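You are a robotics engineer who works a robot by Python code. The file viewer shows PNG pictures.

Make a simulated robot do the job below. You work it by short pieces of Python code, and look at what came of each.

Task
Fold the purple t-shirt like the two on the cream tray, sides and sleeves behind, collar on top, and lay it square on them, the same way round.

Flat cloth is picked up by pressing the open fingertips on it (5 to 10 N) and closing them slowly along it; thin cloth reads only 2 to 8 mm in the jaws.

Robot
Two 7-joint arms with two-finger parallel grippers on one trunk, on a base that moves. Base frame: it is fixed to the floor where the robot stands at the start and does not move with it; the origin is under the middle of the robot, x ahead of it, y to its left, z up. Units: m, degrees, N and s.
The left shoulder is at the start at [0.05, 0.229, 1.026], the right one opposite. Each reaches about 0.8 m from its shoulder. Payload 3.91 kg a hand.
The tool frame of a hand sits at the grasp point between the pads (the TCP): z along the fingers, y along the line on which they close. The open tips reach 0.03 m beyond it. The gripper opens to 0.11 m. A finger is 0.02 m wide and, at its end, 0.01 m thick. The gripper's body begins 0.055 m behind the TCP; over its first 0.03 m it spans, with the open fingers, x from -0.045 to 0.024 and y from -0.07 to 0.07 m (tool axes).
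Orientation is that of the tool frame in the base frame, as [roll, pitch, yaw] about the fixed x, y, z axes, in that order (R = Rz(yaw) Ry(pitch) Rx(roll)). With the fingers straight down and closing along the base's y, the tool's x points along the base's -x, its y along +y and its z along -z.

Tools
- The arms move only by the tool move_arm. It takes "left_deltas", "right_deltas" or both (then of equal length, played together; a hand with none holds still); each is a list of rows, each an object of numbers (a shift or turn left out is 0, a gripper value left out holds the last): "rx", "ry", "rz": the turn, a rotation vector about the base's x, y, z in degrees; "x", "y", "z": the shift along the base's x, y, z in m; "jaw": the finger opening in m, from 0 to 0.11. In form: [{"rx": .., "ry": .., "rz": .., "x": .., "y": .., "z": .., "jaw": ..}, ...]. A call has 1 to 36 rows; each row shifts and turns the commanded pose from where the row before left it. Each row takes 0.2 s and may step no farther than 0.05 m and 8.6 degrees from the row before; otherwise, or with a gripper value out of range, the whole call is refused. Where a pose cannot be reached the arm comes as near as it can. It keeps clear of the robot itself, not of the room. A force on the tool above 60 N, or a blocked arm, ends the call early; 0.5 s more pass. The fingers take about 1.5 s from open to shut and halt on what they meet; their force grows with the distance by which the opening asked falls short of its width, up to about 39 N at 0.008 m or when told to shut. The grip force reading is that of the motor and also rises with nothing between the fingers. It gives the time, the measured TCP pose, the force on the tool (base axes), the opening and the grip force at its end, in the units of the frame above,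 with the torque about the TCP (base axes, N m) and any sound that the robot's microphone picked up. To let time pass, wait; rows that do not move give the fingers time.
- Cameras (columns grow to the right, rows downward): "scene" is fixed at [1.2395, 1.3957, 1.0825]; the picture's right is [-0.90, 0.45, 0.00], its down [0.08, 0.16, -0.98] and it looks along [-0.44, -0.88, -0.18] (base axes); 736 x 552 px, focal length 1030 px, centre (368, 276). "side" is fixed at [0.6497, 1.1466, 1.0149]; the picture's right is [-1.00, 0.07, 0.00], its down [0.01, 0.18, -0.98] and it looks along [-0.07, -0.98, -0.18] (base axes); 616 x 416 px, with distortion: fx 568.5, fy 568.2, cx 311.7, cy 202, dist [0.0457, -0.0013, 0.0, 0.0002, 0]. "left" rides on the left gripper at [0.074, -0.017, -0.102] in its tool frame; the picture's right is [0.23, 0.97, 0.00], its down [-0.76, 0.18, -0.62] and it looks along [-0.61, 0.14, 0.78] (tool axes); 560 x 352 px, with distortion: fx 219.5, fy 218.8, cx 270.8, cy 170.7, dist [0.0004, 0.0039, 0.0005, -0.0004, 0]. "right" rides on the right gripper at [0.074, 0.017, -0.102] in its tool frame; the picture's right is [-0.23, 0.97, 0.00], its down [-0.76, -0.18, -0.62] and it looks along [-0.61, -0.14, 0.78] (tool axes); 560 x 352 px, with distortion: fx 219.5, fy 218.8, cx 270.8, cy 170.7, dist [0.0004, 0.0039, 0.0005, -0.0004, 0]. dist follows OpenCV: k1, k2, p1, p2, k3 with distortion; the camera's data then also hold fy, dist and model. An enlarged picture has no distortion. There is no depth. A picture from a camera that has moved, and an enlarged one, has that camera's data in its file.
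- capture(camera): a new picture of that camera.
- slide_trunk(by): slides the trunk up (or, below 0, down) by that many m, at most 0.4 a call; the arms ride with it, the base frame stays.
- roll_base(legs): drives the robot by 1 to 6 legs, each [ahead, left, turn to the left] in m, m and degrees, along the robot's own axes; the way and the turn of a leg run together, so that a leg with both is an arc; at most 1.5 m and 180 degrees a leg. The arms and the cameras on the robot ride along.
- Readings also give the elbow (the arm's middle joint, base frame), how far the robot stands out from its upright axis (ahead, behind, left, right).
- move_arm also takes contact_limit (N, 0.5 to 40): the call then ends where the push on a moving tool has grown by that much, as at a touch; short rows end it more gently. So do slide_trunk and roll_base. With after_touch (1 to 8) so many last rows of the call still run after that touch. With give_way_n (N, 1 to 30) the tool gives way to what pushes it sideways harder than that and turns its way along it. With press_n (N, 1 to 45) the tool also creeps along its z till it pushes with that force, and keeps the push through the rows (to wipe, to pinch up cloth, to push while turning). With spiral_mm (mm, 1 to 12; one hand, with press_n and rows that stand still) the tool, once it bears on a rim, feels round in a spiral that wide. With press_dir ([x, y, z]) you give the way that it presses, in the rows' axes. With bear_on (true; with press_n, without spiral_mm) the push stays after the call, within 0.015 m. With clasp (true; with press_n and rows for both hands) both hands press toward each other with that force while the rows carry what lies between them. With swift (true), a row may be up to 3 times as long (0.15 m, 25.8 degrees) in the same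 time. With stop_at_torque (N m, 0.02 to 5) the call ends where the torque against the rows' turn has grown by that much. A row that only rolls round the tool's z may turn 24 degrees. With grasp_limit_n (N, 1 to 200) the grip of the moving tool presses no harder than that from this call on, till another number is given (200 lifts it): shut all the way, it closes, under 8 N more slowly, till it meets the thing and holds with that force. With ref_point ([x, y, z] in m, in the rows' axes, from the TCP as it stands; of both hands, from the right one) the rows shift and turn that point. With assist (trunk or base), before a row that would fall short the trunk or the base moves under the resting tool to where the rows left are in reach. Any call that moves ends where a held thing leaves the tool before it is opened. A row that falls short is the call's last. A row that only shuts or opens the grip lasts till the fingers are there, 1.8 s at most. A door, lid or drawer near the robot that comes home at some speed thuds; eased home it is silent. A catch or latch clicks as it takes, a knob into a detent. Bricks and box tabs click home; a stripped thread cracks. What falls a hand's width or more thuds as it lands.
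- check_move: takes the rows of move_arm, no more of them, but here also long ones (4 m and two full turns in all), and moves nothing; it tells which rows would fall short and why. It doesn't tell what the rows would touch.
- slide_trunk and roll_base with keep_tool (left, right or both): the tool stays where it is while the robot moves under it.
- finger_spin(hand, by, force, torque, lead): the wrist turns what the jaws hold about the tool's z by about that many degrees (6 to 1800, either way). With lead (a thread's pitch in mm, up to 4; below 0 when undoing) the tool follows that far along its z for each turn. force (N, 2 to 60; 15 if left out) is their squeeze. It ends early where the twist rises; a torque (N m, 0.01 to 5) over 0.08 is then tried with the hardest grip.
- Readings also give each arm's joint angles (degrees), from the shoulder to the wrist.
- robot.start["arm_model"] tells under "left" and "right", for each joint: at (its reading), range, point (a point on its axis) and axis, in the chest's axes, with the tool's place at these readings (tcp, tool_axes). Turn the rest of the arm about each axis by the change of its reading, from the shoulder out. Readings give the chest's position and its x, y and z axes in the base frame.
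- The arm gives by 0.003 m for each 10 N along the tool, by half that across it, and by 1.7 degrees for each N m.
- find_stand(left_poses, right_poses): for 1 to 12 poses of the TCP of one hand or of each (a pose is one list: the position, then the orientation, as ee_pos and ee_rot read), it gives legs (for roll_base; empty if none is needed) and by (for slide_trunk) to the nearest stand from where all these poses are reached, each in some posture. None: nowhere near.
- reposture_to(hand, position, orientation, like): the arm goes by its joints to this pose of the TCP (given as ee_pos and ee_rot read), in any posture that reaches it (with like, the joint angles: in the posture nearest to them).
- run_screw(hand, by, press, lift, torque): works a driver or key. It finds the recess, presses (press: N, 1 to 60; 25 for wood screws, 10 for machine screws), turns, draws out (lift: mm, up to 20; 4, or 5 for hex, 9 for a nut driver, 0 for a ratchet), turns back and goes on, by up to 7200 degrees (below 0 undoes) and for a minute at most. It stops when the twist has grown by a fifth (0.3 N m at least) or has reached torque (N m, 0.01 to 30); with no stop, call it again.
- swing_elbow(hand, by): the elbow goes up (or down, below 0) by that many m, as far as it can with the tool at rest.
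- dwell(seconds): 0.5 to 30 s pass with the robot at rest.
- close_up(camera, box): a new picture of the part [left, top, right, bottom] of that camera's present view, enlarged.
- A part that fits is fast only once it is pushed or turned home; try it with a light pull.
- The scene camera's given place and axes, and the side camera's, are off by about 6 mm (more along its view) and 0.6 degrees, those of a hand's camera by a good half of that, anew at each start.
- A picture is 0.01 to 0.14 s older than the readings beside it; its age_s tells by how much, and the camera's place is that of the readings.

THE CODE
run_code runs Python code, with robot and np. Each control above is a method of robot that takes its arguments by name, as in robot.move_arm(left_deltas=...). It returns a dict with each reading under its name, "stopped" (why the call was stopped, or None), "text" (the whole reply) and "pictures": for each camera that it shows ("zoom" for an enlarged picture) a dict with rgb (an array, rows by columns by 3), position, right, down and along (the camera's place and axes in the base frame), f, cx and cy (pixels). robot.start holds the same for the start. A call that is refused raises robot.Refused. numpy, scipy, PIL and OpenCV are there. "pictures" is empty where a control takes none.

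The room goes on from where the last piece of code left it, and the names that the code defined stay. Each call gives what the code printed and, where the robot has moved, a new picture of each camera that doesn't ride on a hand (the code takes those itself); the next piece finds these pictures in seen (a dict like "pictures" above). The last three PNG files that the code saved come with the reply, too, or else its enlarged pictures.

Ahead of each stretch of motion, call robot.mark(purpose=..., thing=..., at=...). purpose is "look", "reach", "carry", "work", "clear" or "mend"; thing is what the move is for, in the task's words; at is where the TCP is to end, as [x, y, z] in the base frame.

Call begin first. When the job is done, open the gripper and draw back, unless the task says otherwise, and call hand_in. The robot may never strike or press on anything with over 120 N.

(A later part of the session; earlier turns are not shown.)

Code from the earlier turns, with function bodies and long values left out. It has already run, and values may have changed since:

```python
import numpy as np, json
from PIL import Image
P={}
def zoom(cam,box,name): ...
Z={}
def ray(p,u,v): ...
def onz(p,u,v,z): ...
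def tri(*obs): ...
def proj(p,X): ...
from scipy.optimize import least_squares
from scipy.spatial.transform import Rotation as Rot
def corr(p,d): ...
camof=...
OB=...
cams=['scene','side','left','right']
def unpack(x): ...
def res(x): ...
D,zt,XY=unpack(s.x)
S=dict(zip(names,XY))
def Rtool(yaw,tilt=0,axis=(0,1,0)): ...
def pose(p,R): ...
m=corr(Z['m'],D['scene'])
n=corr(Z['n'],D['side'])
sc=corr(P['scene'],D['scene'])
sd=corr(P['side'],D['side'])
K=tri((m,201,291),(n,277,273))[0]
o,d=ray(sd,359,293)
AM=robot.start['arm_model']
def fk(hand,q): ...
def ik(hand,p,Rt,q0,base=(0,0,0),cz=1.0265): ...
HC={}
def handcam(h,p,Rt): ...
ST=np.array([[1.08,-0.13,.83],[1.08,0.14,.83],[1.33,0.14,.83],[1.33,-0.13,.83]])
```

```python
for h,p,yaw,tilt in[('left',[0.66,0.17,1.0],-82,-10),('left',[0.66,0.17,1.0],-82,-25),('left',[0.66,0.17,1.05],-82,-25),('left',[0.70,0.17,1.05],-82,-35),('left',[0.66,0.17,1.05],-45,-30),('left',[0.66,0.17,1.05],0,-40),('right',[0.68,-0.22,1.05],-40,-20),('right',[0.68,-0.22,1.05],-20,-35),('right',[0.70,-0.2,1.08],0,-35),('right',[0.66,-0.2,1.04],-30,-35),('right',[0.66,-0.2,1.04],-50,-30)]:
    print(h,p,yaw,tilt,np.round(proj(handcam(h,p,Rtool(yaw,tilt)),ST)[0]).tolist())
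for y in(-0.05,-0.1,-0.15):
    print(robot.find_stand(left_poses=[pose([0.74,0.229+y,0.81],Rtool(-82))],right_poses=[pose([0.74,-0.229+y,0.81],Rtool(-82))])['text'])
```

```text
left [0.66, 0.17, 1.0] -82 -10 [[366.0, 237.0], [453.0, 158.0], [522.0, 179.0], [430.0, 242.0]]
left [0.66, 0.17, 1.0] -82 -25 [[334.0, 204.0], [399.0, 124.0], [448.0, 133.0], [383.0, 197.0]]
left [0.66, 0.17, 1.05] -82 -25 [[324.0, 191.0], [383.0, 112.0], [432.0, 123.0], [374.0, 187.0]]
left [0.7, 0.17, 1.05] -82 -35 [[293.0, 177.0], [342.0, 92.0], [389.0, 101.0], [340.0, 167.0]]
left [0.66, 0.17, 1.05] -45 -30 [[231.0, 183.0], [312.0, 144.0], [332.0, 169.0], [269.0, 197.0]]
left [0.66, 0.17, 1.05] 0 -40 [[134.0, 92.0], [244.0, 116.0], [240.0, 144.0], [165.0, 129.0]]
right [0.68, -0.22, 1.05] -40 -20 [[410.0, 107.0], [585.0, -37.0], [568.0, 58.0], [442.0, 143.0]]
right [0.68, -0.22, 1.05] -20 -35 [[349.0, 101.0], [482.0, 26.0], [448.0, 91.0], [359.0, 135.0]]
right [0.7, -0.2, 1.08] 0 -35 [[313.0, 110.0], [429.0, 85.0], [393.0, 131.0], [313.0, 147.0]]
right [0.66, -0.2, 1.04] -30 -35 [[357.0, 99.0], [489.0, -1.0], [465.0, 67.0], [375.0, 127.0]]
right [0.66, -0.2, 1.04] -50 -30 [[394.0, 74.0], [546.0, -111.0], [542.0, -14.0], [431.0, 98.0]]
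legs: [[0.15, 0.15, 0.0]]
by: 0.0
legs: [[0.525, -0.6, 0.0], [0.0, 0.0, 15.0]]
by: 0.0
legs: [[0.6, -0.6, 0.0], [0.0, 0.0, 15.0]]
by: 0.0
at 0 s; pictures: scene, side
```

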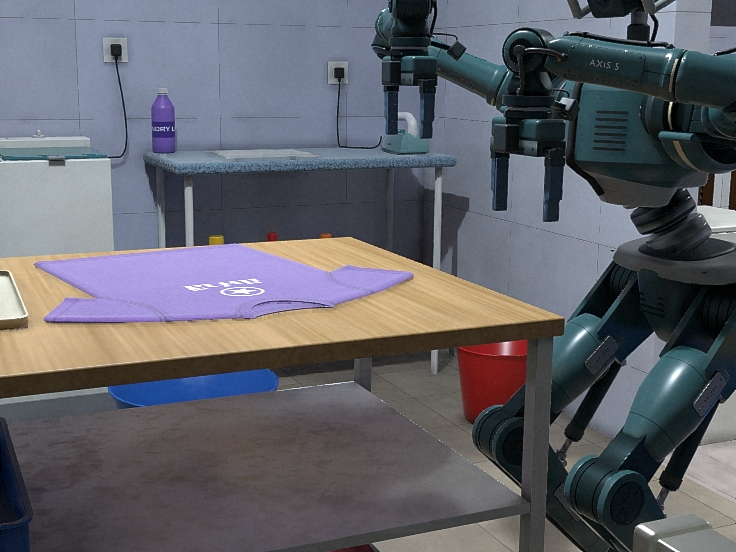

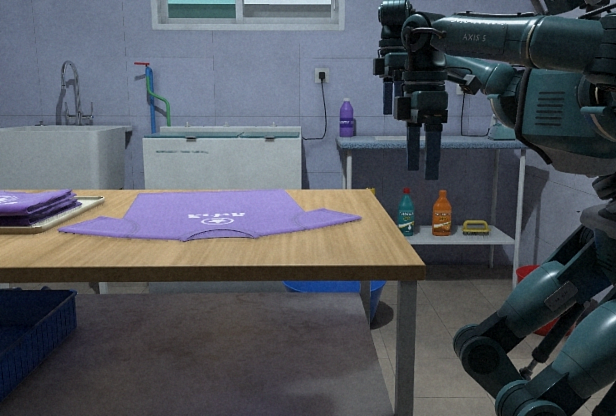

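```python
from scipy.spatial.transform import Slerp
from scipy.interpolate import PchipInterpolator
last=dict(robot.start)
def keep(r,show=True):
    global last
    last=dict(last);last.update({k:v for k,v in r.items() if k!='pictures'})
    if show:
        print('t',r.get('time'),'stopped',r['stopped'],'base',last['robot x, y, heading'],'chest z',last['chest position'][2])
        for h in('left','right'): print(' ',h,last[h+'_ee_pos'],last[h+'_ee_rot'],'F',last[h+'_contact_force'],'w',last[h+'_grip_width'],'gf',last[h+'_finger_force'],last[h+'_joint angles'])
    return r
def cur(h): return np.array(last[h+'_ee_pos']),Rot.from_euler('xyz',last[h+'_ee_rot'],degrees=True)
def rows_from(h,ps,Rs,jaws=None,start=None):
    p0,R0=start if start else cur(h);out=[]
    for i,(p,Rr) in enumerate(zip(ps,Rs)):
        d=np.array(p)-p0;w=np.degrees((Rr*R0.inv()).as_rotvec())
        row=dict(x=float(d[0]),y=float(d[1]),z=float(d[2]),rx=float(w[0]),ry=float(w[1]),rz=float(w[2]))
        if jaws is not None and jaws[i] is not None: row['jaw']=float(jaws[i])
        out.append(row);p0=np.array(p);R0=Rr
    return out
def ease(n,a=0.25):
    t=np.linspace(0,1,401);v=np.minimum(1,np.minimum(t,1-t)/a+0.15);s=np.concatenate([[0],np.cumsum((v[1:]+v[:-1])/2)]);s/=s[-1]
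    return np.interp(np.arange(1,n+1)/n,t,s)
def path(h,wps,n,ts=None,jaw=None,start=None):
    p0,R0=start if start else cur(h)
    Ps=np.array([p0]+[w[0] for w in wps]);Rs=Rot.concatenate([R0]+[w[1] for w in wps])
    if ts is None: ts=np.linspace(0,1,len(Ps))
    s=np.clip(ease(n),0,1)
    ps=PchipInterpolator(ts,Ps)(s);rs=Slerp(ts,Rs)(s)
    js=None if jaw is None else [last[h+'_grip_width']+(jaw-last[h+'_grip_width'])*k for k in s]
    if js is not None: js=[float(np.clip(j,0,0.11)) for j in js]
    return rows_from(h,ps,[rs[i] for i in range(n)],js,start)
def mx(rows): return round(max(np.linalg.norm([r['x'],r['y'],r['z']]) for r in rows),4),round(max(np.linalg.norm([r['rx'],r['ry'],r['rz']]) for r in rows),2)
robot.mark(purpose='reach',thing='purple t-shirt',at=[0.546,0.18,0.92])
r=keep(robot.roll_base(legs=[[0.13,-0.06,0]]));print(r['text'])
pl,Rl=[0.63,0.17,1.08],Rtool(-40,-48)
print(np.round(proj(handcam('left',pl,Rl),ST)[0]))
lr=path('left',[(pl,Rl)],14);rr=path('right',[([0.69,-0.27,0.93],Rtool(-82))],14,jaw=0.06)
print(mx(lr),mx(rr));print(robot.check_move(left_deltas=lr,right_deltas=rr)['text'])
```

```text
t 1.6 stopped None base [0.1264, -0.0564, -0.4] chest z 1.0263
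  left [0.5439, 0.1806, 0.9207] [179.9, 0.0, -179.5] F [-0.2, -0.4, 0.0] w 0.1098 gf 0.1 [101.4, 56.3, -88.1, 111.7, 100.2, -98.3, 56.9]
  right [0.5179, -0.2044, 1.0096] [-179.8, 0.3, -179.8] F [0.3, 0.0, 0.1] w 0.1098 gf 0.0 [119.3, 40.3, -92.7, 108.3, -64.0, 98.4, -111.0]
time: 1.6
left_ee_pos: [0.5439, 0.1806, 0.9207]
left_ee_rot: [179.9, 0.0, -179.5]
left_contact_force: [-0.2, -0.4, 0.0]
left_wrist_torque: [0.06, -0.03, -0.01]
left_grip_width: 0.1098
left_finger_force: 0.1
left_joint angles: [101.4, 56.3, -88.1, 111.7, 100.2, -98.3, 56.9]
left_elbow: [0.363, 0.4161, 1.065]
right_ee_pos: [0.5179, -0.2044, 1.0096]
right_ee_rot: [-179.8, 0.3, -179.8]
right_contact_force: [0.3, 0.0, 0.1]
right_wrist_torque: [-0.01, 0.04, 0.0]
right_grip_width: 0.1098
right_finger_force: 0.0
right_joint angles: [119.3, 40.3, -92.7, 108.3, -64.0, 98.4, -111.0]
right_elbow: [0.3948, -0.474, 1.1469]
trunk travel left (down, up): [-0.246, 0.257]
robot x, y, heading: [0.1264, -0.0564, -0.4]
stands out: [0.46, 0.3, 0.54, 0.48]
chest position: [0.1281, -0.0591, 1.0263]
chest axes: [[1.0, -0.0011, -0.0002], [0.0011, 1.0, 0.0001], [0.0002, -0.0001, 1.0]]
[[200. 128.]
 [280.  87.]
 [297. 112.]
 [237. 140.]]
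(np.float64(0.0158), np.float64(5.4)) (np.float64(0.0175), np.float64(7.17))
every row is in reach
at 2 s; pictures: scene, side
```

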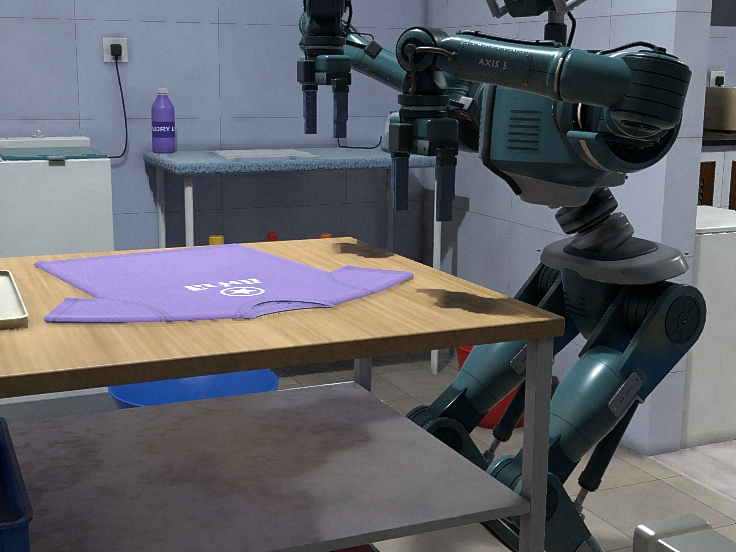

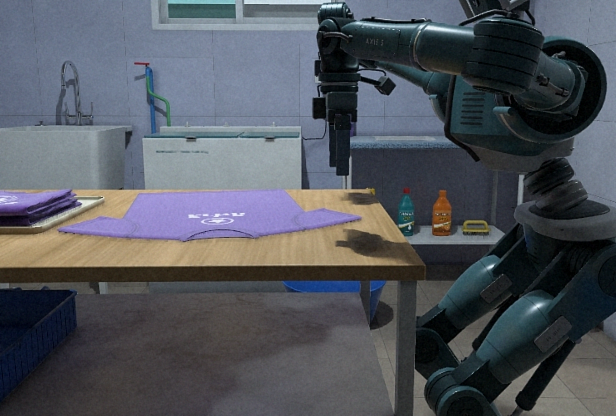

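```python
L1=robot.capture(camera='left')['pictures']['left'];R1=robot.capture(camera='right')['pictures']['right']
robot.mark(purpose='look',thing='the two folded t-shirts on the cream tray',at=pl)
r=keep(robot.move_arm(left_deltas=lr,right_deltas=rr))
def cap(c,name=None,k=2):
    p=robot.capture(camera=c)['pictures'][c]
    if name: Image.fromarray(p['rgb']).resize((p['rgb'].shape[1]*k,p['rgb'].shape[0]*k),Image.LANCZOS).save(name+'.png')
    return p
def zoom(cam,box,name,k=1):
    p=robot.close_up(camera=cam,box=box)['pictures']['zoom']
    im=Image.fromarray(p['rgb'])
    if k!=1: im=im.resize((im.width*k,im.height*k),Image.LANCZOS)
    im.save(name+'.png');return p
L2=cap('left','L2');R2=cap('right')
Z['st']=zoom('left',[170,65,320,160],'st',2)
Image.fromarray(np.vstack([np.hstack([L1['rgb'],R1['rgb']]),np.hstack([L2['rgb'],R2['rgb']])])).save('four.png')
```

```text
t 4.8 stopped None base [0.1269, -0.0567, -0.4] chest z 1.0267
  left [0.63, 0.1702, 1.0805] [144.4, 34.7, 128.4] F [-2.7, 2.0, -2.7] w 0.1098 gf 0.1 [112.7, 56.3, -81.0, 115.6, 72.2, -85.1, 18.9]
  right [0.6907, -0.2701, 0.9299] [-180.0, 0.2, 98.0] F [0.0, 0.1, -0.1] w 0.0597 gf 0.1 [109.6, 31.4, -106.4, 70.5, -72.5, 90.2, -61.3]
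at 5 s; pictures: scene, side, L2.png, st.png, four.png
```

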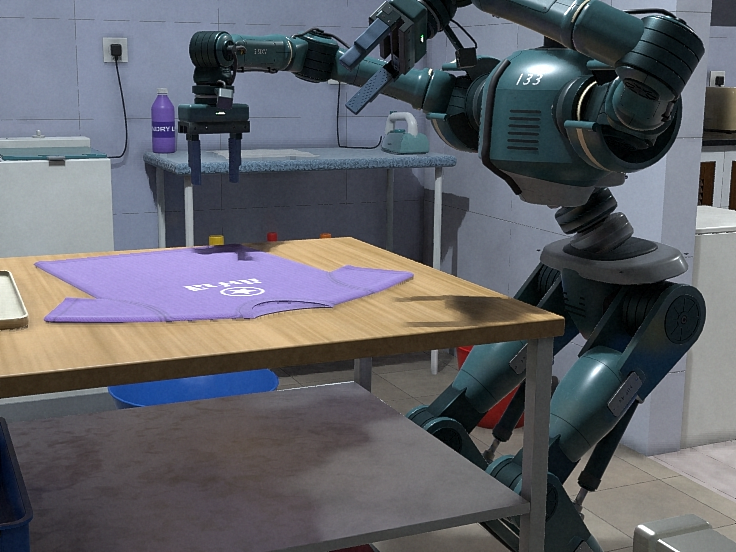

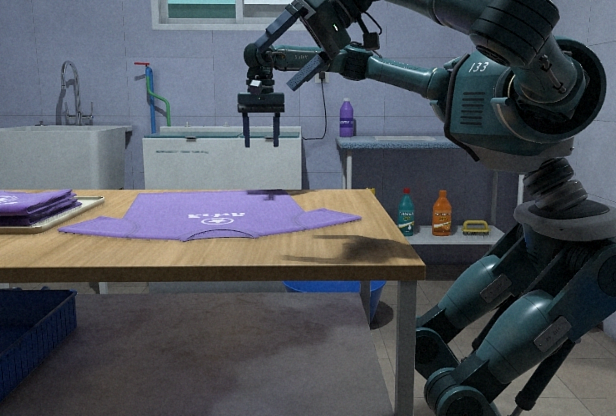

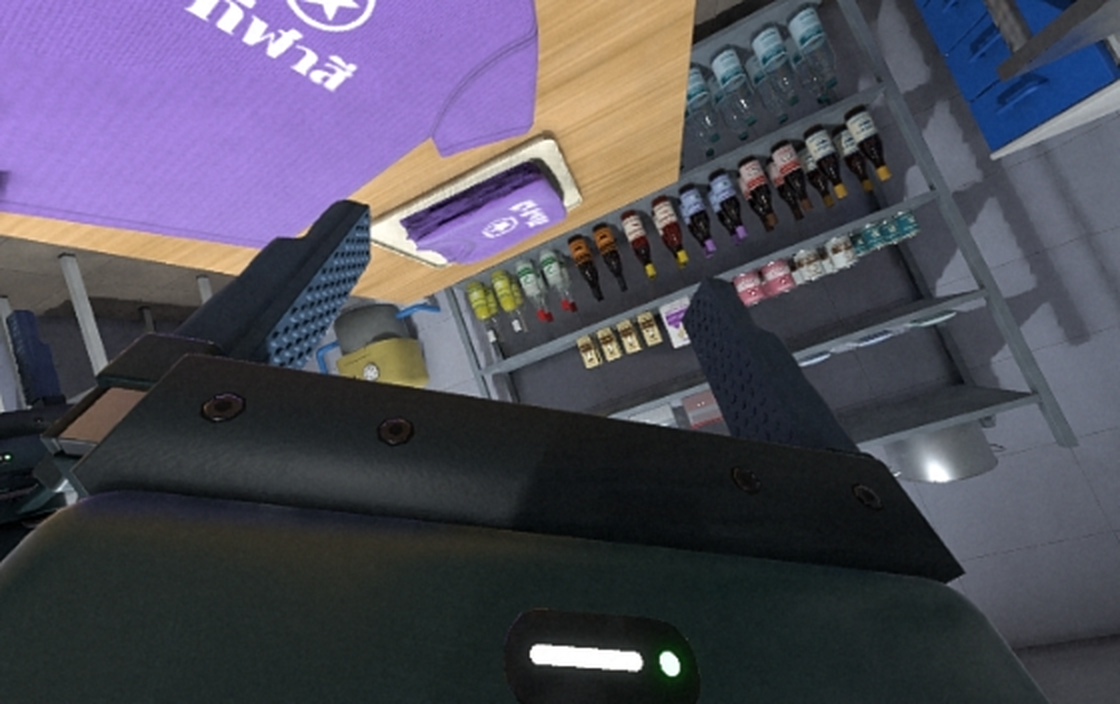

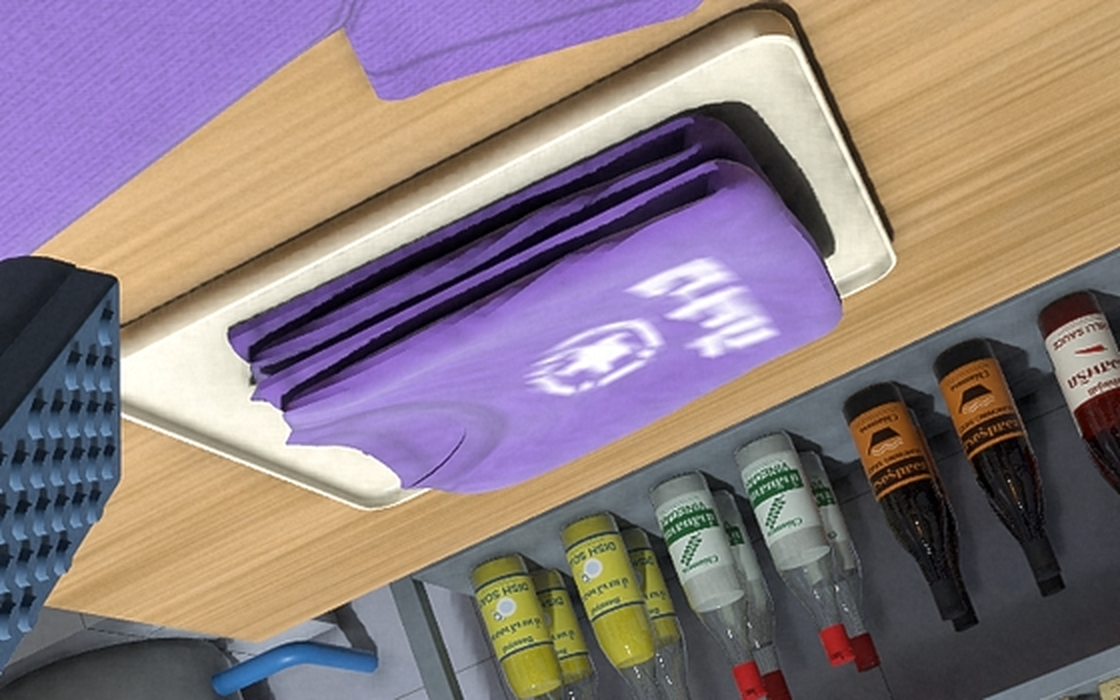

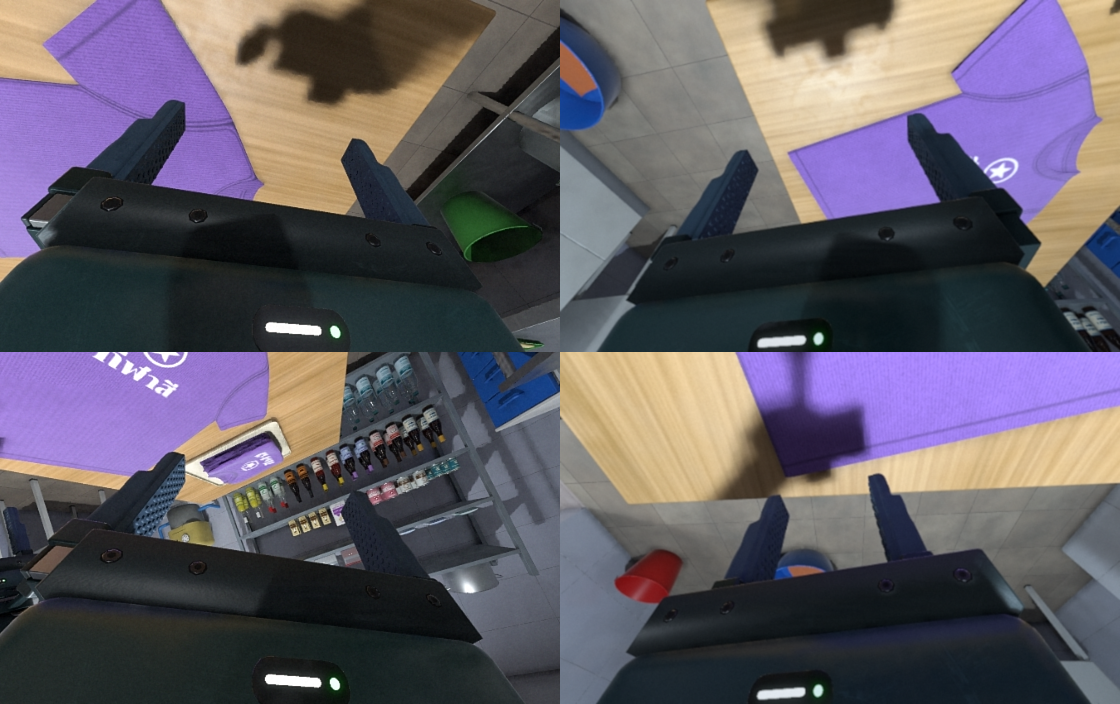

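```python
Z['L1'],Z['R1'],Z['L2'],Z['R2']=L1,R1,L2,R2
Z['st2']=zoom('left',[130,0,370,150],'st2',2)
Z['r2z']=zoom('right',[160,20,400,170],'r2z',2)
im=np.hstack([L1['rgb'][:250,:330],R1['rgb'][:250,200:560]]);Image.fromarray(im).resize((1380,500),Image.LANCZOS).save('two.png')
```

```text
at 5 s; pictures: st2.png, r2z.png, two.png
```

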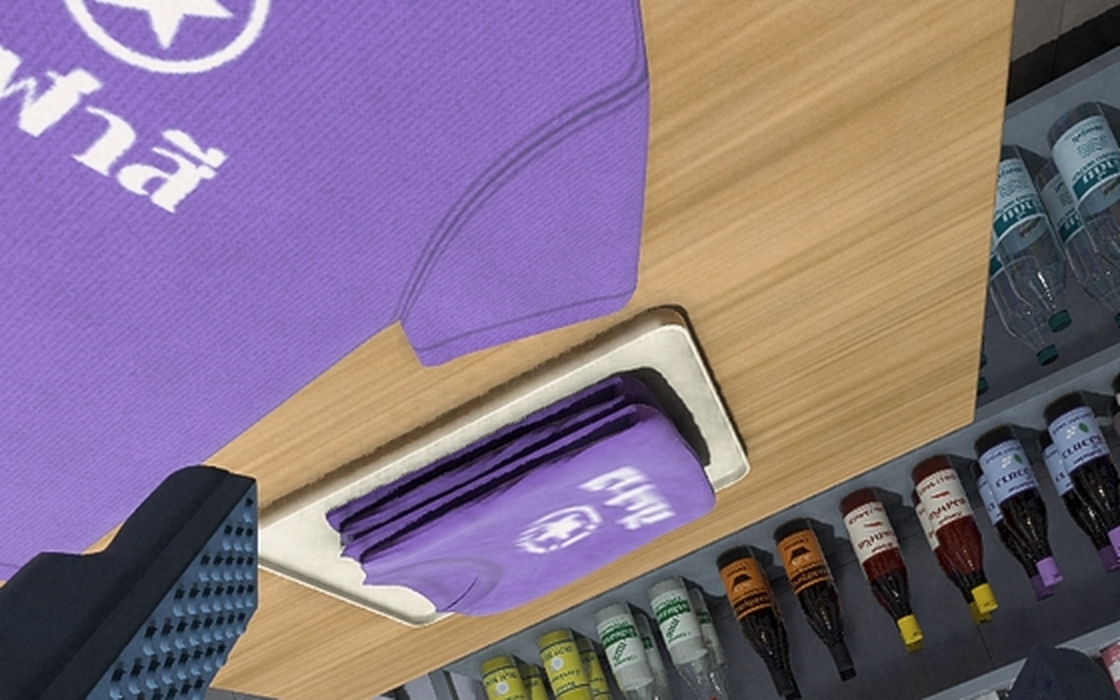

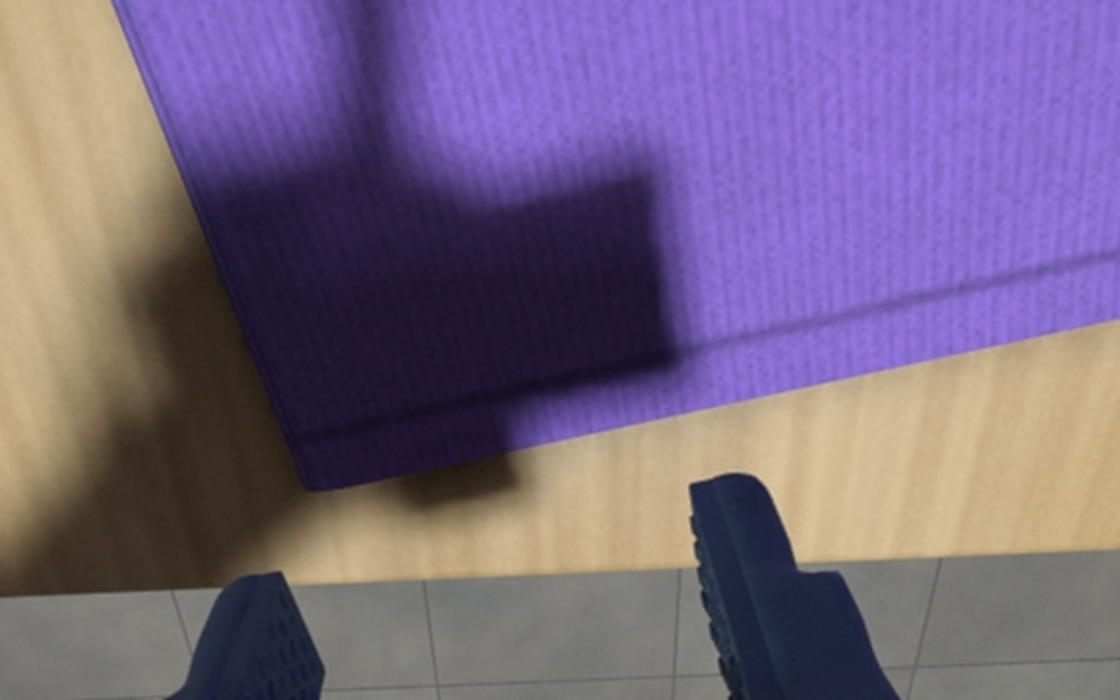

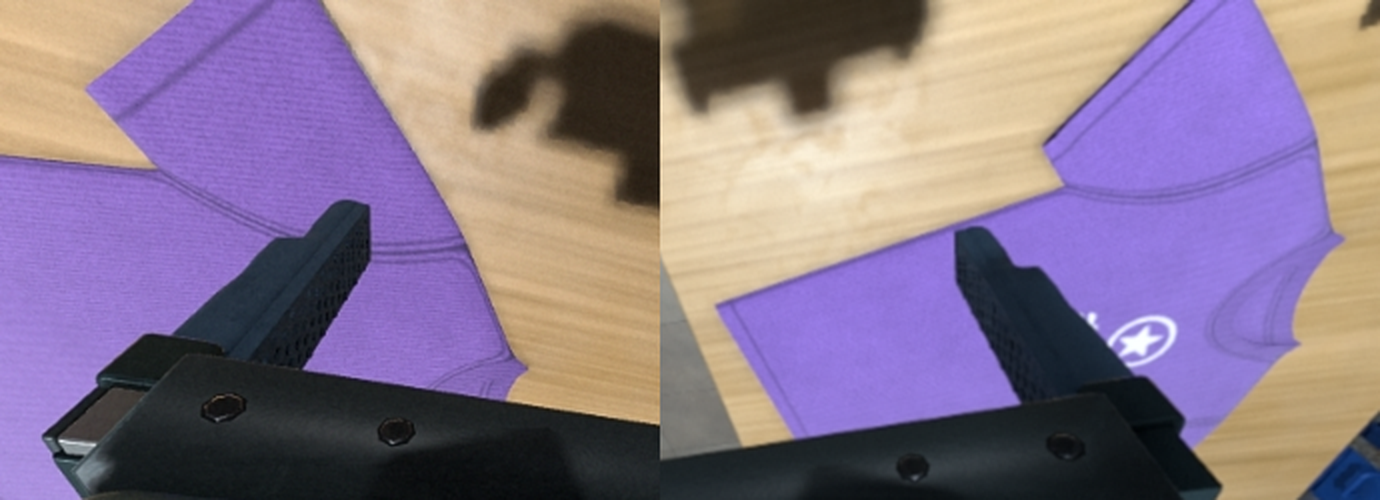

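```python
def r1(u,v): return ('R1',(u-660)/2+200-0.25,v/2-0.25)
def l1(u,v): return ('L1',u/2-0.25,v/2-0.25)
def h2(k,u,v): return (k,u/2-0.25,v/2-0.25)
OB2={k:(v[0],list(v[1])) for k,v in OB.items()}
OB2['ns_und'][1].extend([l1(86,89),r1(1043,148)])
OB2['n_pit'][1].extend([l1(158,169),r1(1066,186)])
OB2['n_hem'][1].extend([r1(716,305),h2('r2z',307,491)])
OB2['n_col'][1].extend([l1(528,368),r1(1345,239)])
OB2['f_col'][1].extend([r1(1301,343)])
OB2['n_sh'][1].extend([l1(468,243),r1(1317,141)])
OB2['star'][1].extend([r1(1141,341)])
OB2['fs_top'][1].append(h2('st2',631,306));OB2['fs_und'][1].append(h2('st2',424,367));OB2['f_pit'][1].append(h2('st2',399,321));OB2['f_sh'][1].append(h2('st2',648,78))
OB2['tc_m'][1].append(('R2',68,150));OB2['tc_p'][1].append(('L1',495,13))
FREE={'up_c':[h2('st',288,444),('f',422,101)],'lo_c':[h2('st',251,400),('f',447,131)],'lo2_c':[h2('st',228,332),('f',481,189)],'fold_top':[h2('st',722,196),('f',158,210)],'fold_bot':[h2('st',720,160),('f',163,247)],'fold2':[h2('st',697,116),('f',172,313)]}
camof.update(L1='left',R1='right',L2='left',R2='right',st='left',st2='left',r2z='right')
shot={'left':'l0','i':'l0','L1':'l1','L2':'l2','st':'l2','st2':'l2','right':'r0','g':'r0','h':'r0','R1':'r1','R2':'r2','r2z':'r2'}
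shots=sorted(set(shot.values()))
def corrh(p,d,dp=np.zeros(3)):
    M=np.array([p['right'],p['down'],p['along']],float).T
    return corr(p,np.concatenate([M@d[:3]+dp,M@d[3:]]))
n2=list(OB2);nf=list(FREE)
def unp2(x):
    Dd={c:x[6*i:6*i+6] for i,c in enumerate(cams)};o=25
    Sh={s_:x[o+3*i:o+3*i+3] for i,s_ in enumerate(shots)};o+=3*len(shots)
    return Dd,x[24],Sh,x[o:o+2*len(n2)].reshape(-1,2),x[o+2*len(n2):].reshape(-1,3)
def camc(k,Dd,Sh): return corrh(Z[k],Dd[camof[k]],Sh[shot[k]]) if k in shot else corr(Z[k],Dd[camof[k]])
def res2(x):
    Dd,z0,Sh,XY,XF=unp2(x);r=[];C={k:camc(k,Dd,Sh) for k in camof}
    for obs,X,sg in [(OB2[n][1],np.array([*xy,z0+OB2[n][0]]),0.0012) for n,xy in zip(n2,XY)]+[(FREE[n],X,0.002) for n,X in zip(nf,XF)]:
        for k,u,v in obs:
            uv,z=proj(C[k],X);r+=list((uv[0]-[u,v])/C[k]['f']*z[0]/sg)
    for c in cams:
        s=(0.005,0.5) if c in('scene','side') else (0.003,0.3)
        r+=list(Dd[c][:3]/s[0])+list(Dd[c][3:]/np.radians(s[1]))
    for s_ in shots: r+=list(Sh[s_]/0.002)
    return np.array(r)
x0=np.concatenate([np.zeros(24),[0.778],np.zeros(3*len(shots))]+[S[n] for n in n2]+[tri(*[(Z[k],u,v) for k,u,v in FREE[n]])[0] for n in nf])
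s=least_squares(res2,x0,loss='soft_l1');D,zt,Sh,XY,XF=unp2(s.x);S=dict(zip(n2,XY));F=dict(zip(nf,XF))
print('cost',s.cost,'zt',zt,'max res',np.abs(s.fun).max())
for c in cams: print(c,D[c][:3],np.degrees(D[c][3:]))
print(Sh)
for n in n2: print(n,S[n])
for n in nf: print(n,F[n])
st=camc('st',D,Sh);st2=camc('st2',D,Sh);l2=camc('L2',D,Sh)
for z in(0.825,0.83,0.835):
  print(z)
  for n,u,v in[('far fold corner',838,325),('far side mid',650,420),('far shoulder',455,492),('star',597,358),('collar near',330,447),('collar far',400,488),('collar dip',458,447),('fold mid',790,225)]: print('  ',n,onz(st,*h2('st',u,v)[1:],z))
for n,u,v in[('tray +y near',795,33),('tray +y far',895,272),('tray -y far',370,512),('tray -y',121,415),('tray near',121,358)]: print(n,onz(st,*h2('st',u,v)[1:],zt+0.018))
print('table far corners',onz(st2,487,210,zt),onz(st,130,321,zt))
lc=camc('left',D,Sh);l1c=camc('L1',D,Sh)
print('steel table foot',onz(lc,440,117,0),onz(l1c,473,95,0),tri((lc,440,117),(l1c,473,95)))
```

```text
cost 46.32856490950662 zt 0.7764178184194395 max res 5.068599429126044
scene [-0.0031  0.      0.0009] [ 0.9364  0.2175 -0.0835]
side [-0.0027 -0.0006 -0.0033] [ 0.0647 -0.0619  0.5932]
left [-0.0001  0.0027  0.0021] [-0.082  -0.0727  0.2888]
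right [ 0.0035 -0.0056 -0.0031] [ 0.0685 -0.1383  0.0476]
{'l0': array([ 0.001 ,  0.0001, -0.0002]), 'l1': array([-0.0001,  0.0003,  0.0009]), 'l2': array([ 0.0006, -0.0004, -0.0003]), 'r0': array([-0.0011, -0.0002, -0.0007]), 'r1': array([-0.0007,  0.0005,  0.0005]), 'r2': array([ 0.0013, -0.0002,  0.0002])}
ns_top [0.4849 0.0552]
ns_und [ 0.5589 -0.0368]
n_pit [ 0.5924 -0.0165]
n_hem [ 0.6356 -0.3081]
n_col [0.6888 0.2056]
f_col [0.8034 0.222 ]
n_sh [0.5993 0.1481]
fs_top [1.0422 0.127 ]
fs_und [0.9955 0.019 ]
f_pit [0.9549 0.03  ]
f_hem [ 0.9921 -0.2567]
f_sh [0.9061 0.1861]
star [0.7658 0.0732]
tc_p [0.4385 0.3669]
tc_m [ 0.4092 -0.3293]
up_c [ 1.0966 -0.1111  0.8235]
lo_c [ 1.0908 -0.1181  0.8053]
lo2_c [ 1.0766 -0.1099  0.7835]
fold_top [1.1029 0.0965 0.8167]
fold_bot [1.1    0.1014 0.8055]
fold2 [1.1002 0.0991 0.7848]
0.825
   far fold corner [1.2645 0.098  0.825 ]
   far side mid [ 1.269  -0.0079  0.825 ]
   far shoulder [ 1.2395 -0.1083  0.825 ]
   star [1.1694 0.0069 0.825 ]
   collar near [ 1.125  -0.1078  0.825 ]
   collar far [ 1.2025 -0.1189  0.825 ]
   collar dip [ 1.1892 -0.0778  0.825 ]
   fold mid [1.1372 0.1122 0.825 ]
0.83
   far fold corner [1.2508 0.0999 0.83  ]
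   far side mid [ 1.2552 -0.004   0.83  ]
   far shoulder [ 1.2263 -0.1027  0.83  ]
   star [1.1574 0.0105 0.83  ]
   collar near [ 1.1139 -0.1022  0.83  ]
   collar far [ 1.1899 -0.113   0.83  ]
   collar dip [ 1.1768 -0.0727  0.83  ]
   fold mid [1.1258 0.1139 0.83  ]
0.835
   far fold corner [1.2371 0.1018 0.835 ]
   far side mid [ 1.2415 -0.0002  0.835 ]
   far shoulder [ 1.213 -0.097  0.835]
   star [1.1455 0.014  0.835 ]
   collar near [ 1.1027 -0.0965  0.835 ]
   collar far [ 1.1774 -0.1072  0.835 ]
   collar dip [ 1.1645 -0.0676  0.835 ]
   fold mid [1.1144 0.1155 0.835 ]
tray +y near [1.0635 0.1491 0.7944]
tray +y far [1.3154 0.1276 0.7944]
tray -y far [ 1.291  -0.1818  0.7944]
tray -y [ 1.0722 -0.1672  0.7944]
tray near [ 1.0342 -0.1342  0.7944]
table far corners [1.4879 0.3183 0.7764] [ 1.4612 -0.376   0.7764]
steel table foot [0.6111 1.1609 0.    ] [0.6089 1.1751 0.    ] (array([0.6005, 1.1205, 0.0497]), [0.0041, 0.0041])
at 5 s; pictures: none, as the robot has not moved
```

```python
pairs=[('ns_top','fs_top'),('n_pit','f_pit'),('n_hem','f_hem'),('n_col','f_col'),('n_sh','f_sh')]
mids=np.array([(S[a]+S[b])/2 for a,b in pairs]);print(mids)
top=(S['n_col']+S['f_col'])/2;hem=(S['n_hem']+S['f_hem'])/2
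V=(top-hem)/np.linalg.norm(top-hem);U=np.array([V[1],-V[0]]);ang=np.degrees(np.arctan2(U[1],U[0]))
print('ang',ang,'len',np.linalg.norm(top-hem))
UV={n:np.array([(S[n]-top)@U,(S[n]-top)@V]) for n in S}
for n in UV: print(n,UV[n])
def W(u,v,z): return np.array([*(top+u*U+v*V),z])
gl=W(-0.098,-0.052,0.822);gr=W(-0.098,-0.480,0.822);Rg=Rtool(-90+ang);print(gl,gr)
lr=path('left',[(gl+[-0.005,0.002,0.08],Rg),(gl,Rg)],16,ts=[0,0.72,1],jaw=0.06)
rr=path('right',[(gr+[0,0,0.03],Rg),(gr,Rg)],16,ts=[0,0.72,1],jaw=0.06)
print(mx(lr),mx(rr));print(robot.check_move(left_deltas=lr,right_deltas=rr)['text'])
```

```text
[[ 0.7636  0.0911]
 [ 0.7737  0.0068]
 [ 0.8139 -0.2824]
 [ 0.7461  0.2138]
 [ 0.7527  0.1671]]
ang 7.77986077106689 len 0.5008398959915986
ns_top [-0.2802 -0.1219]
ns_und [-0.2194 -0.223 ]
n_pit [-0.1834 -0.2074]
n_hem [-0.1801 -0.5022]
n_col [-0.0579 -0.0004]
f_col [0.0579 0.0004]
n_sh [-0.1543 -0.0452]
fs_top [ 0.2816 -0.1262]
fs_und [ 0.2207 -0.2268]
f_pit [ 0.182  -0.2104]
f_hem [ 0.1801 -0.4995]
f_sh [ 0.1548 -0.0491]
star [ 0.0005 -0.142 ]
tc_p [-0.284   0.1933]
tc_m [-0.4073 -0.4926]
[0.656  0.1491 0.822 ] [ 0.714 -0.275  0.822]
(np.float64(0.0214), np.float64(6.68)) (np.float64(0.0089), np.float64(0.03))
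every row is in reach
at 5 s; pictures: scene, side
```

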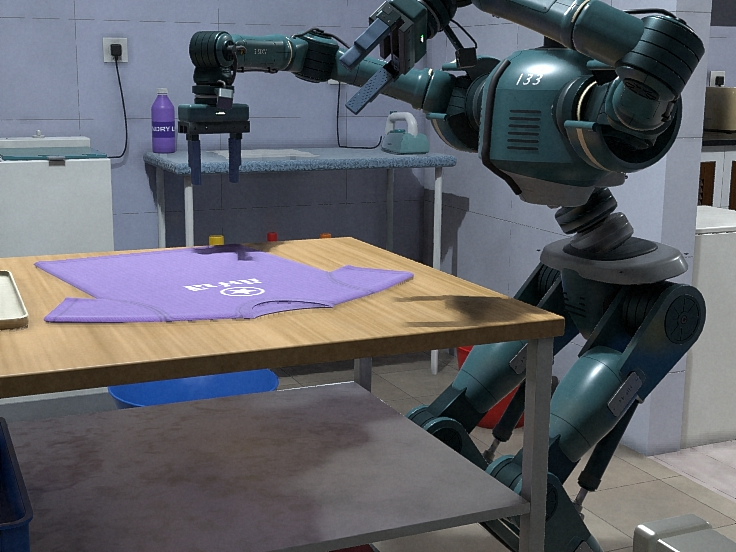

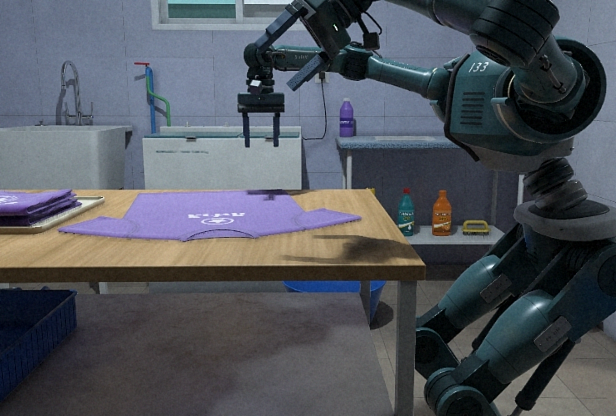

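```python
robot.mark(purpose='reach',thing='purple t-shirt, near fold line at shoulder and hem',at=gl.tolist())
r=keep(robot.move_arm(left_deltas=lr,right_deltas=rr))
def hands(name='hands'):
    a=cap('left');b=cap('right')
    Image.fromarray(np.vstack([a['rgb'][:260],b['rgb'][:260]])).resize((1120,1040),Image.LANCZOS).save(name+'.png');return a,b
L3,R3=hands()
zs=zoom('side',[170,130,400,270],'zs')
```

```text
t 8.5 stopped None base [0.1269, -0.0567, -0.4] chest z 1.0256
  left [0.6562, 0.1487, 0.8218] [180.0, 0.0, 97.9] F [0.2, -0.5, -0.1] w 0.06 gf 0.0 [90.8, 39.0, -93.7, 84.6, 90.9, -86.8, -36.5]
  right [0.7139, -0.2749, 0.8225] [179.9, -0.1, 97.8] F [0.1, 0.3, 0.1] w 0.0597 gf 0.0 [99.0, 28.9, -110.0, 65.1, -76.0, 79.3, -64.4]
at 8 s; pictures: scene, side, hands.png, zs.png
```

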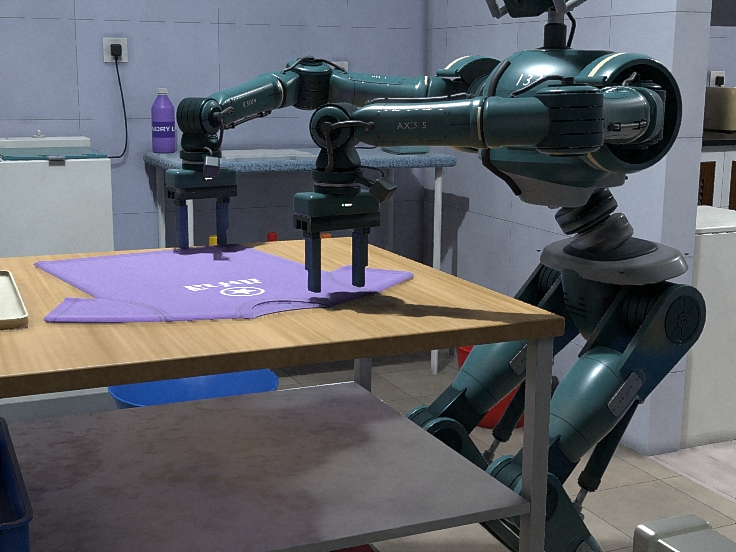

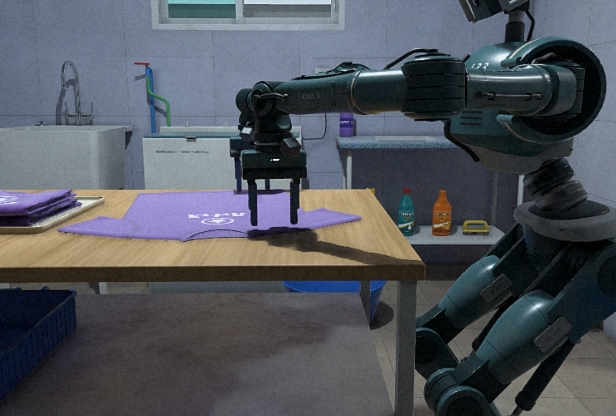

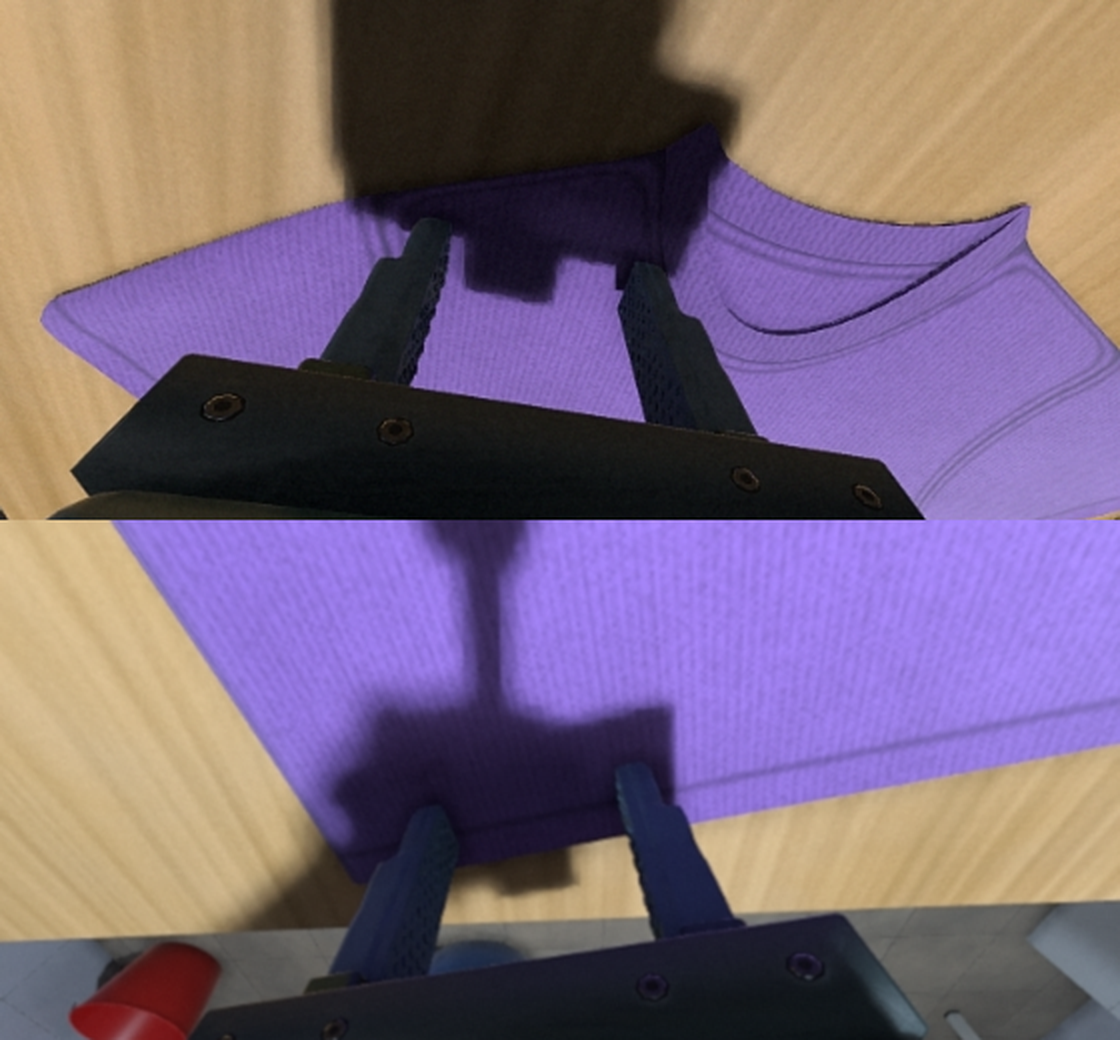

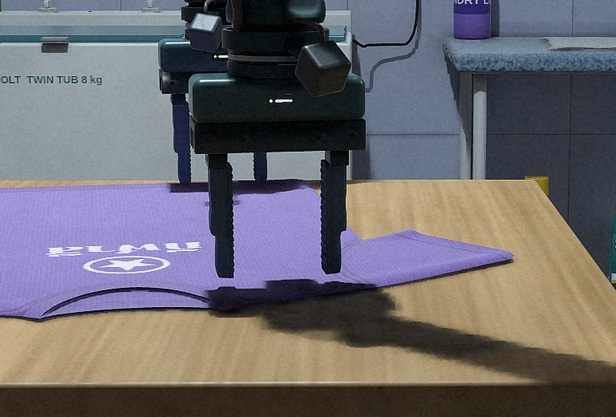

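```python
l3=corrh(L3,D['left']);r3=corrh(R3,D['right'])
print('n_col',onz(l3,710/2,124/2,zt+.004),S['n_col']);print('f_col',onz(l3,1029/2,205/2,zt+.004),S['f_col']);print('ns_top',onz(l3,42/2,312/2,zt+.004),S['ns_top'])
print('n_hem',onz(r3,358/2,(886-520)/2,zt+.005),S['n_hem'],onz(r3,560,(744-520)/2,zt+.005))
for h,c,raw in(('left',l3,L3),('right',r3,R3)):
    p,Rr=cur(h);T=p+Rr.apply([[0.007,-0.035,0.03],[0.007,0.035,0.03]]);print(h,proj(c,T)[0]*2,proj(raw,T)[0]*2)
    print(proj(corr(zs,D['side']),p+Rr.apply([[0,-0.035,0.03],[0,0.035,0.03]]))[0])
```

```text
n_col [0.6886 0.2054 0.7804] [0.6888 0.2056]
f_col [0.8021 0.2215 0.7804] [0.8034 0.222 ]
ns_top [0.4836 0.0554 0.7804] [0.4849 0.0552]
n_hem [ 0.6341 -0.3111  0.7814] [ 0.6356 -0.3081] [ 0.9126 -0.273   0.7814]
left [[438.0362 225.5999]
 [646.8348 268.7568]] [[439.3799 235.9787]
 [644.8662 278.9028]]
[[331.8169 270.1146]
 [227.667  274.6096]]
right [[431.6026 296.4586]
 [631.4126 255.4723]] [[438.4042 278.7194]
 [643.256  235.8668]]
[[258.4948 174.1077]
 [183.8198 176.2515]]
at 8 s; pictures: none, as the robot has not moved
```

```python
def pinch_rows(w0,nstill=8):
    js=list(np.arange(w0-0.006,0.0135,-0.006))+[0.0]
    return [dict(x=0.0) for _ in range(nstill)]+[dict(jaw=float(j)) for j in js]+[dict(x=0.0)]*2
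robot.mark(purpose='work',thing='purple t-shirt, pinch the near fold line',at=[gl[0],gl[1],0.809])
pr=pinch_rows(0.06)
r=keep(robot.move_arm(left_deltas=pr,right_deltas=pr,press_n=7));print(r['text'])
L4,R4=hands()
zs=zoom('side',[190,160,370,260],'zs');zc=zoom('scene',[150,180,430,340],'zc')
```

```text
t 14.1 stopped None base [0.1269, -0.0567, -0.4] chest z 1.0257
  left [0.6568, 0.1483, 0.8115] [179.7, -0.1, 97.9] F [1.2, -0.1, 8.2] w 0.0049 gf 25.8 [89.5, 38.8, -93.8, 84.4, 89.7, -85.8, -36.4]
  right [0.7137, -0.2746, 0.8158] [179.9, -0.1, 97.7] F [-0.6, -0.1, 7.3] w 0.0046 gf 24.9 [98.1, 28.7, -109.9, 64.6, -76.4, 78.7, -64.3]
time: 14.1
left_ee_pos: [0.6568, 0.1483, 0.8115]
left_ee_rot: [179.7, -0.1, 97.9]
left_contact_force: [1.2, -0.1, 8.2]
left_mean force: [0.16, -0.46, 5.83]
left_wrist_torque: [0.01, -0.07, -0.02]
left_grip_width: 0.0049
left_finger_force: 25.8
left_joint angles: [89.5, 38.8, -93.8, 84.4, 89.7, -85.8, -36.4]
left_elbow: [0.4329, 0.348, 1.022]
right_ee_pos: [0.7137, -0.2746, 0.8158]
right_ee_rot: [179.9, -0.1, 97.7]
right_contact_force: [-0.6, -0.1, 7.3]
right_mean force: [-0.02, 0.05, 6.16]
right_wrist_torque: [-0.04, -0.01, 0.01]
right_grip_width: 0.0046
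right_finger_force: 24.9
right_joint angles: [98.1, 28.7, -109.9, 64.6, -76.4, 78.7, -64.3]
right_elbow: [0.457, -0.4209, 1.0593]
left joints allow a turn about the tool's z of: [130.0, -210.0]
right joints allow a turn about the tool's z of: [240.0, -100.0]
trunk travel left (down, up): [-0.246, 0.257]
robot x, y, heading: [0.1269, -0.0567, -0.4]
stands out: [0.64, 0.3, 0.47, 0.43]
chest position: [0.1274, -0.0594, 1.0257]
chest axes: [[1.0, -0.0011, 0.0014], [0.0011, 1.0, 0.0], [-0.0014, 0.0, 1.0]]
at 14 s; pictures: scene, side, hands.png, zs.png, zc.png
```

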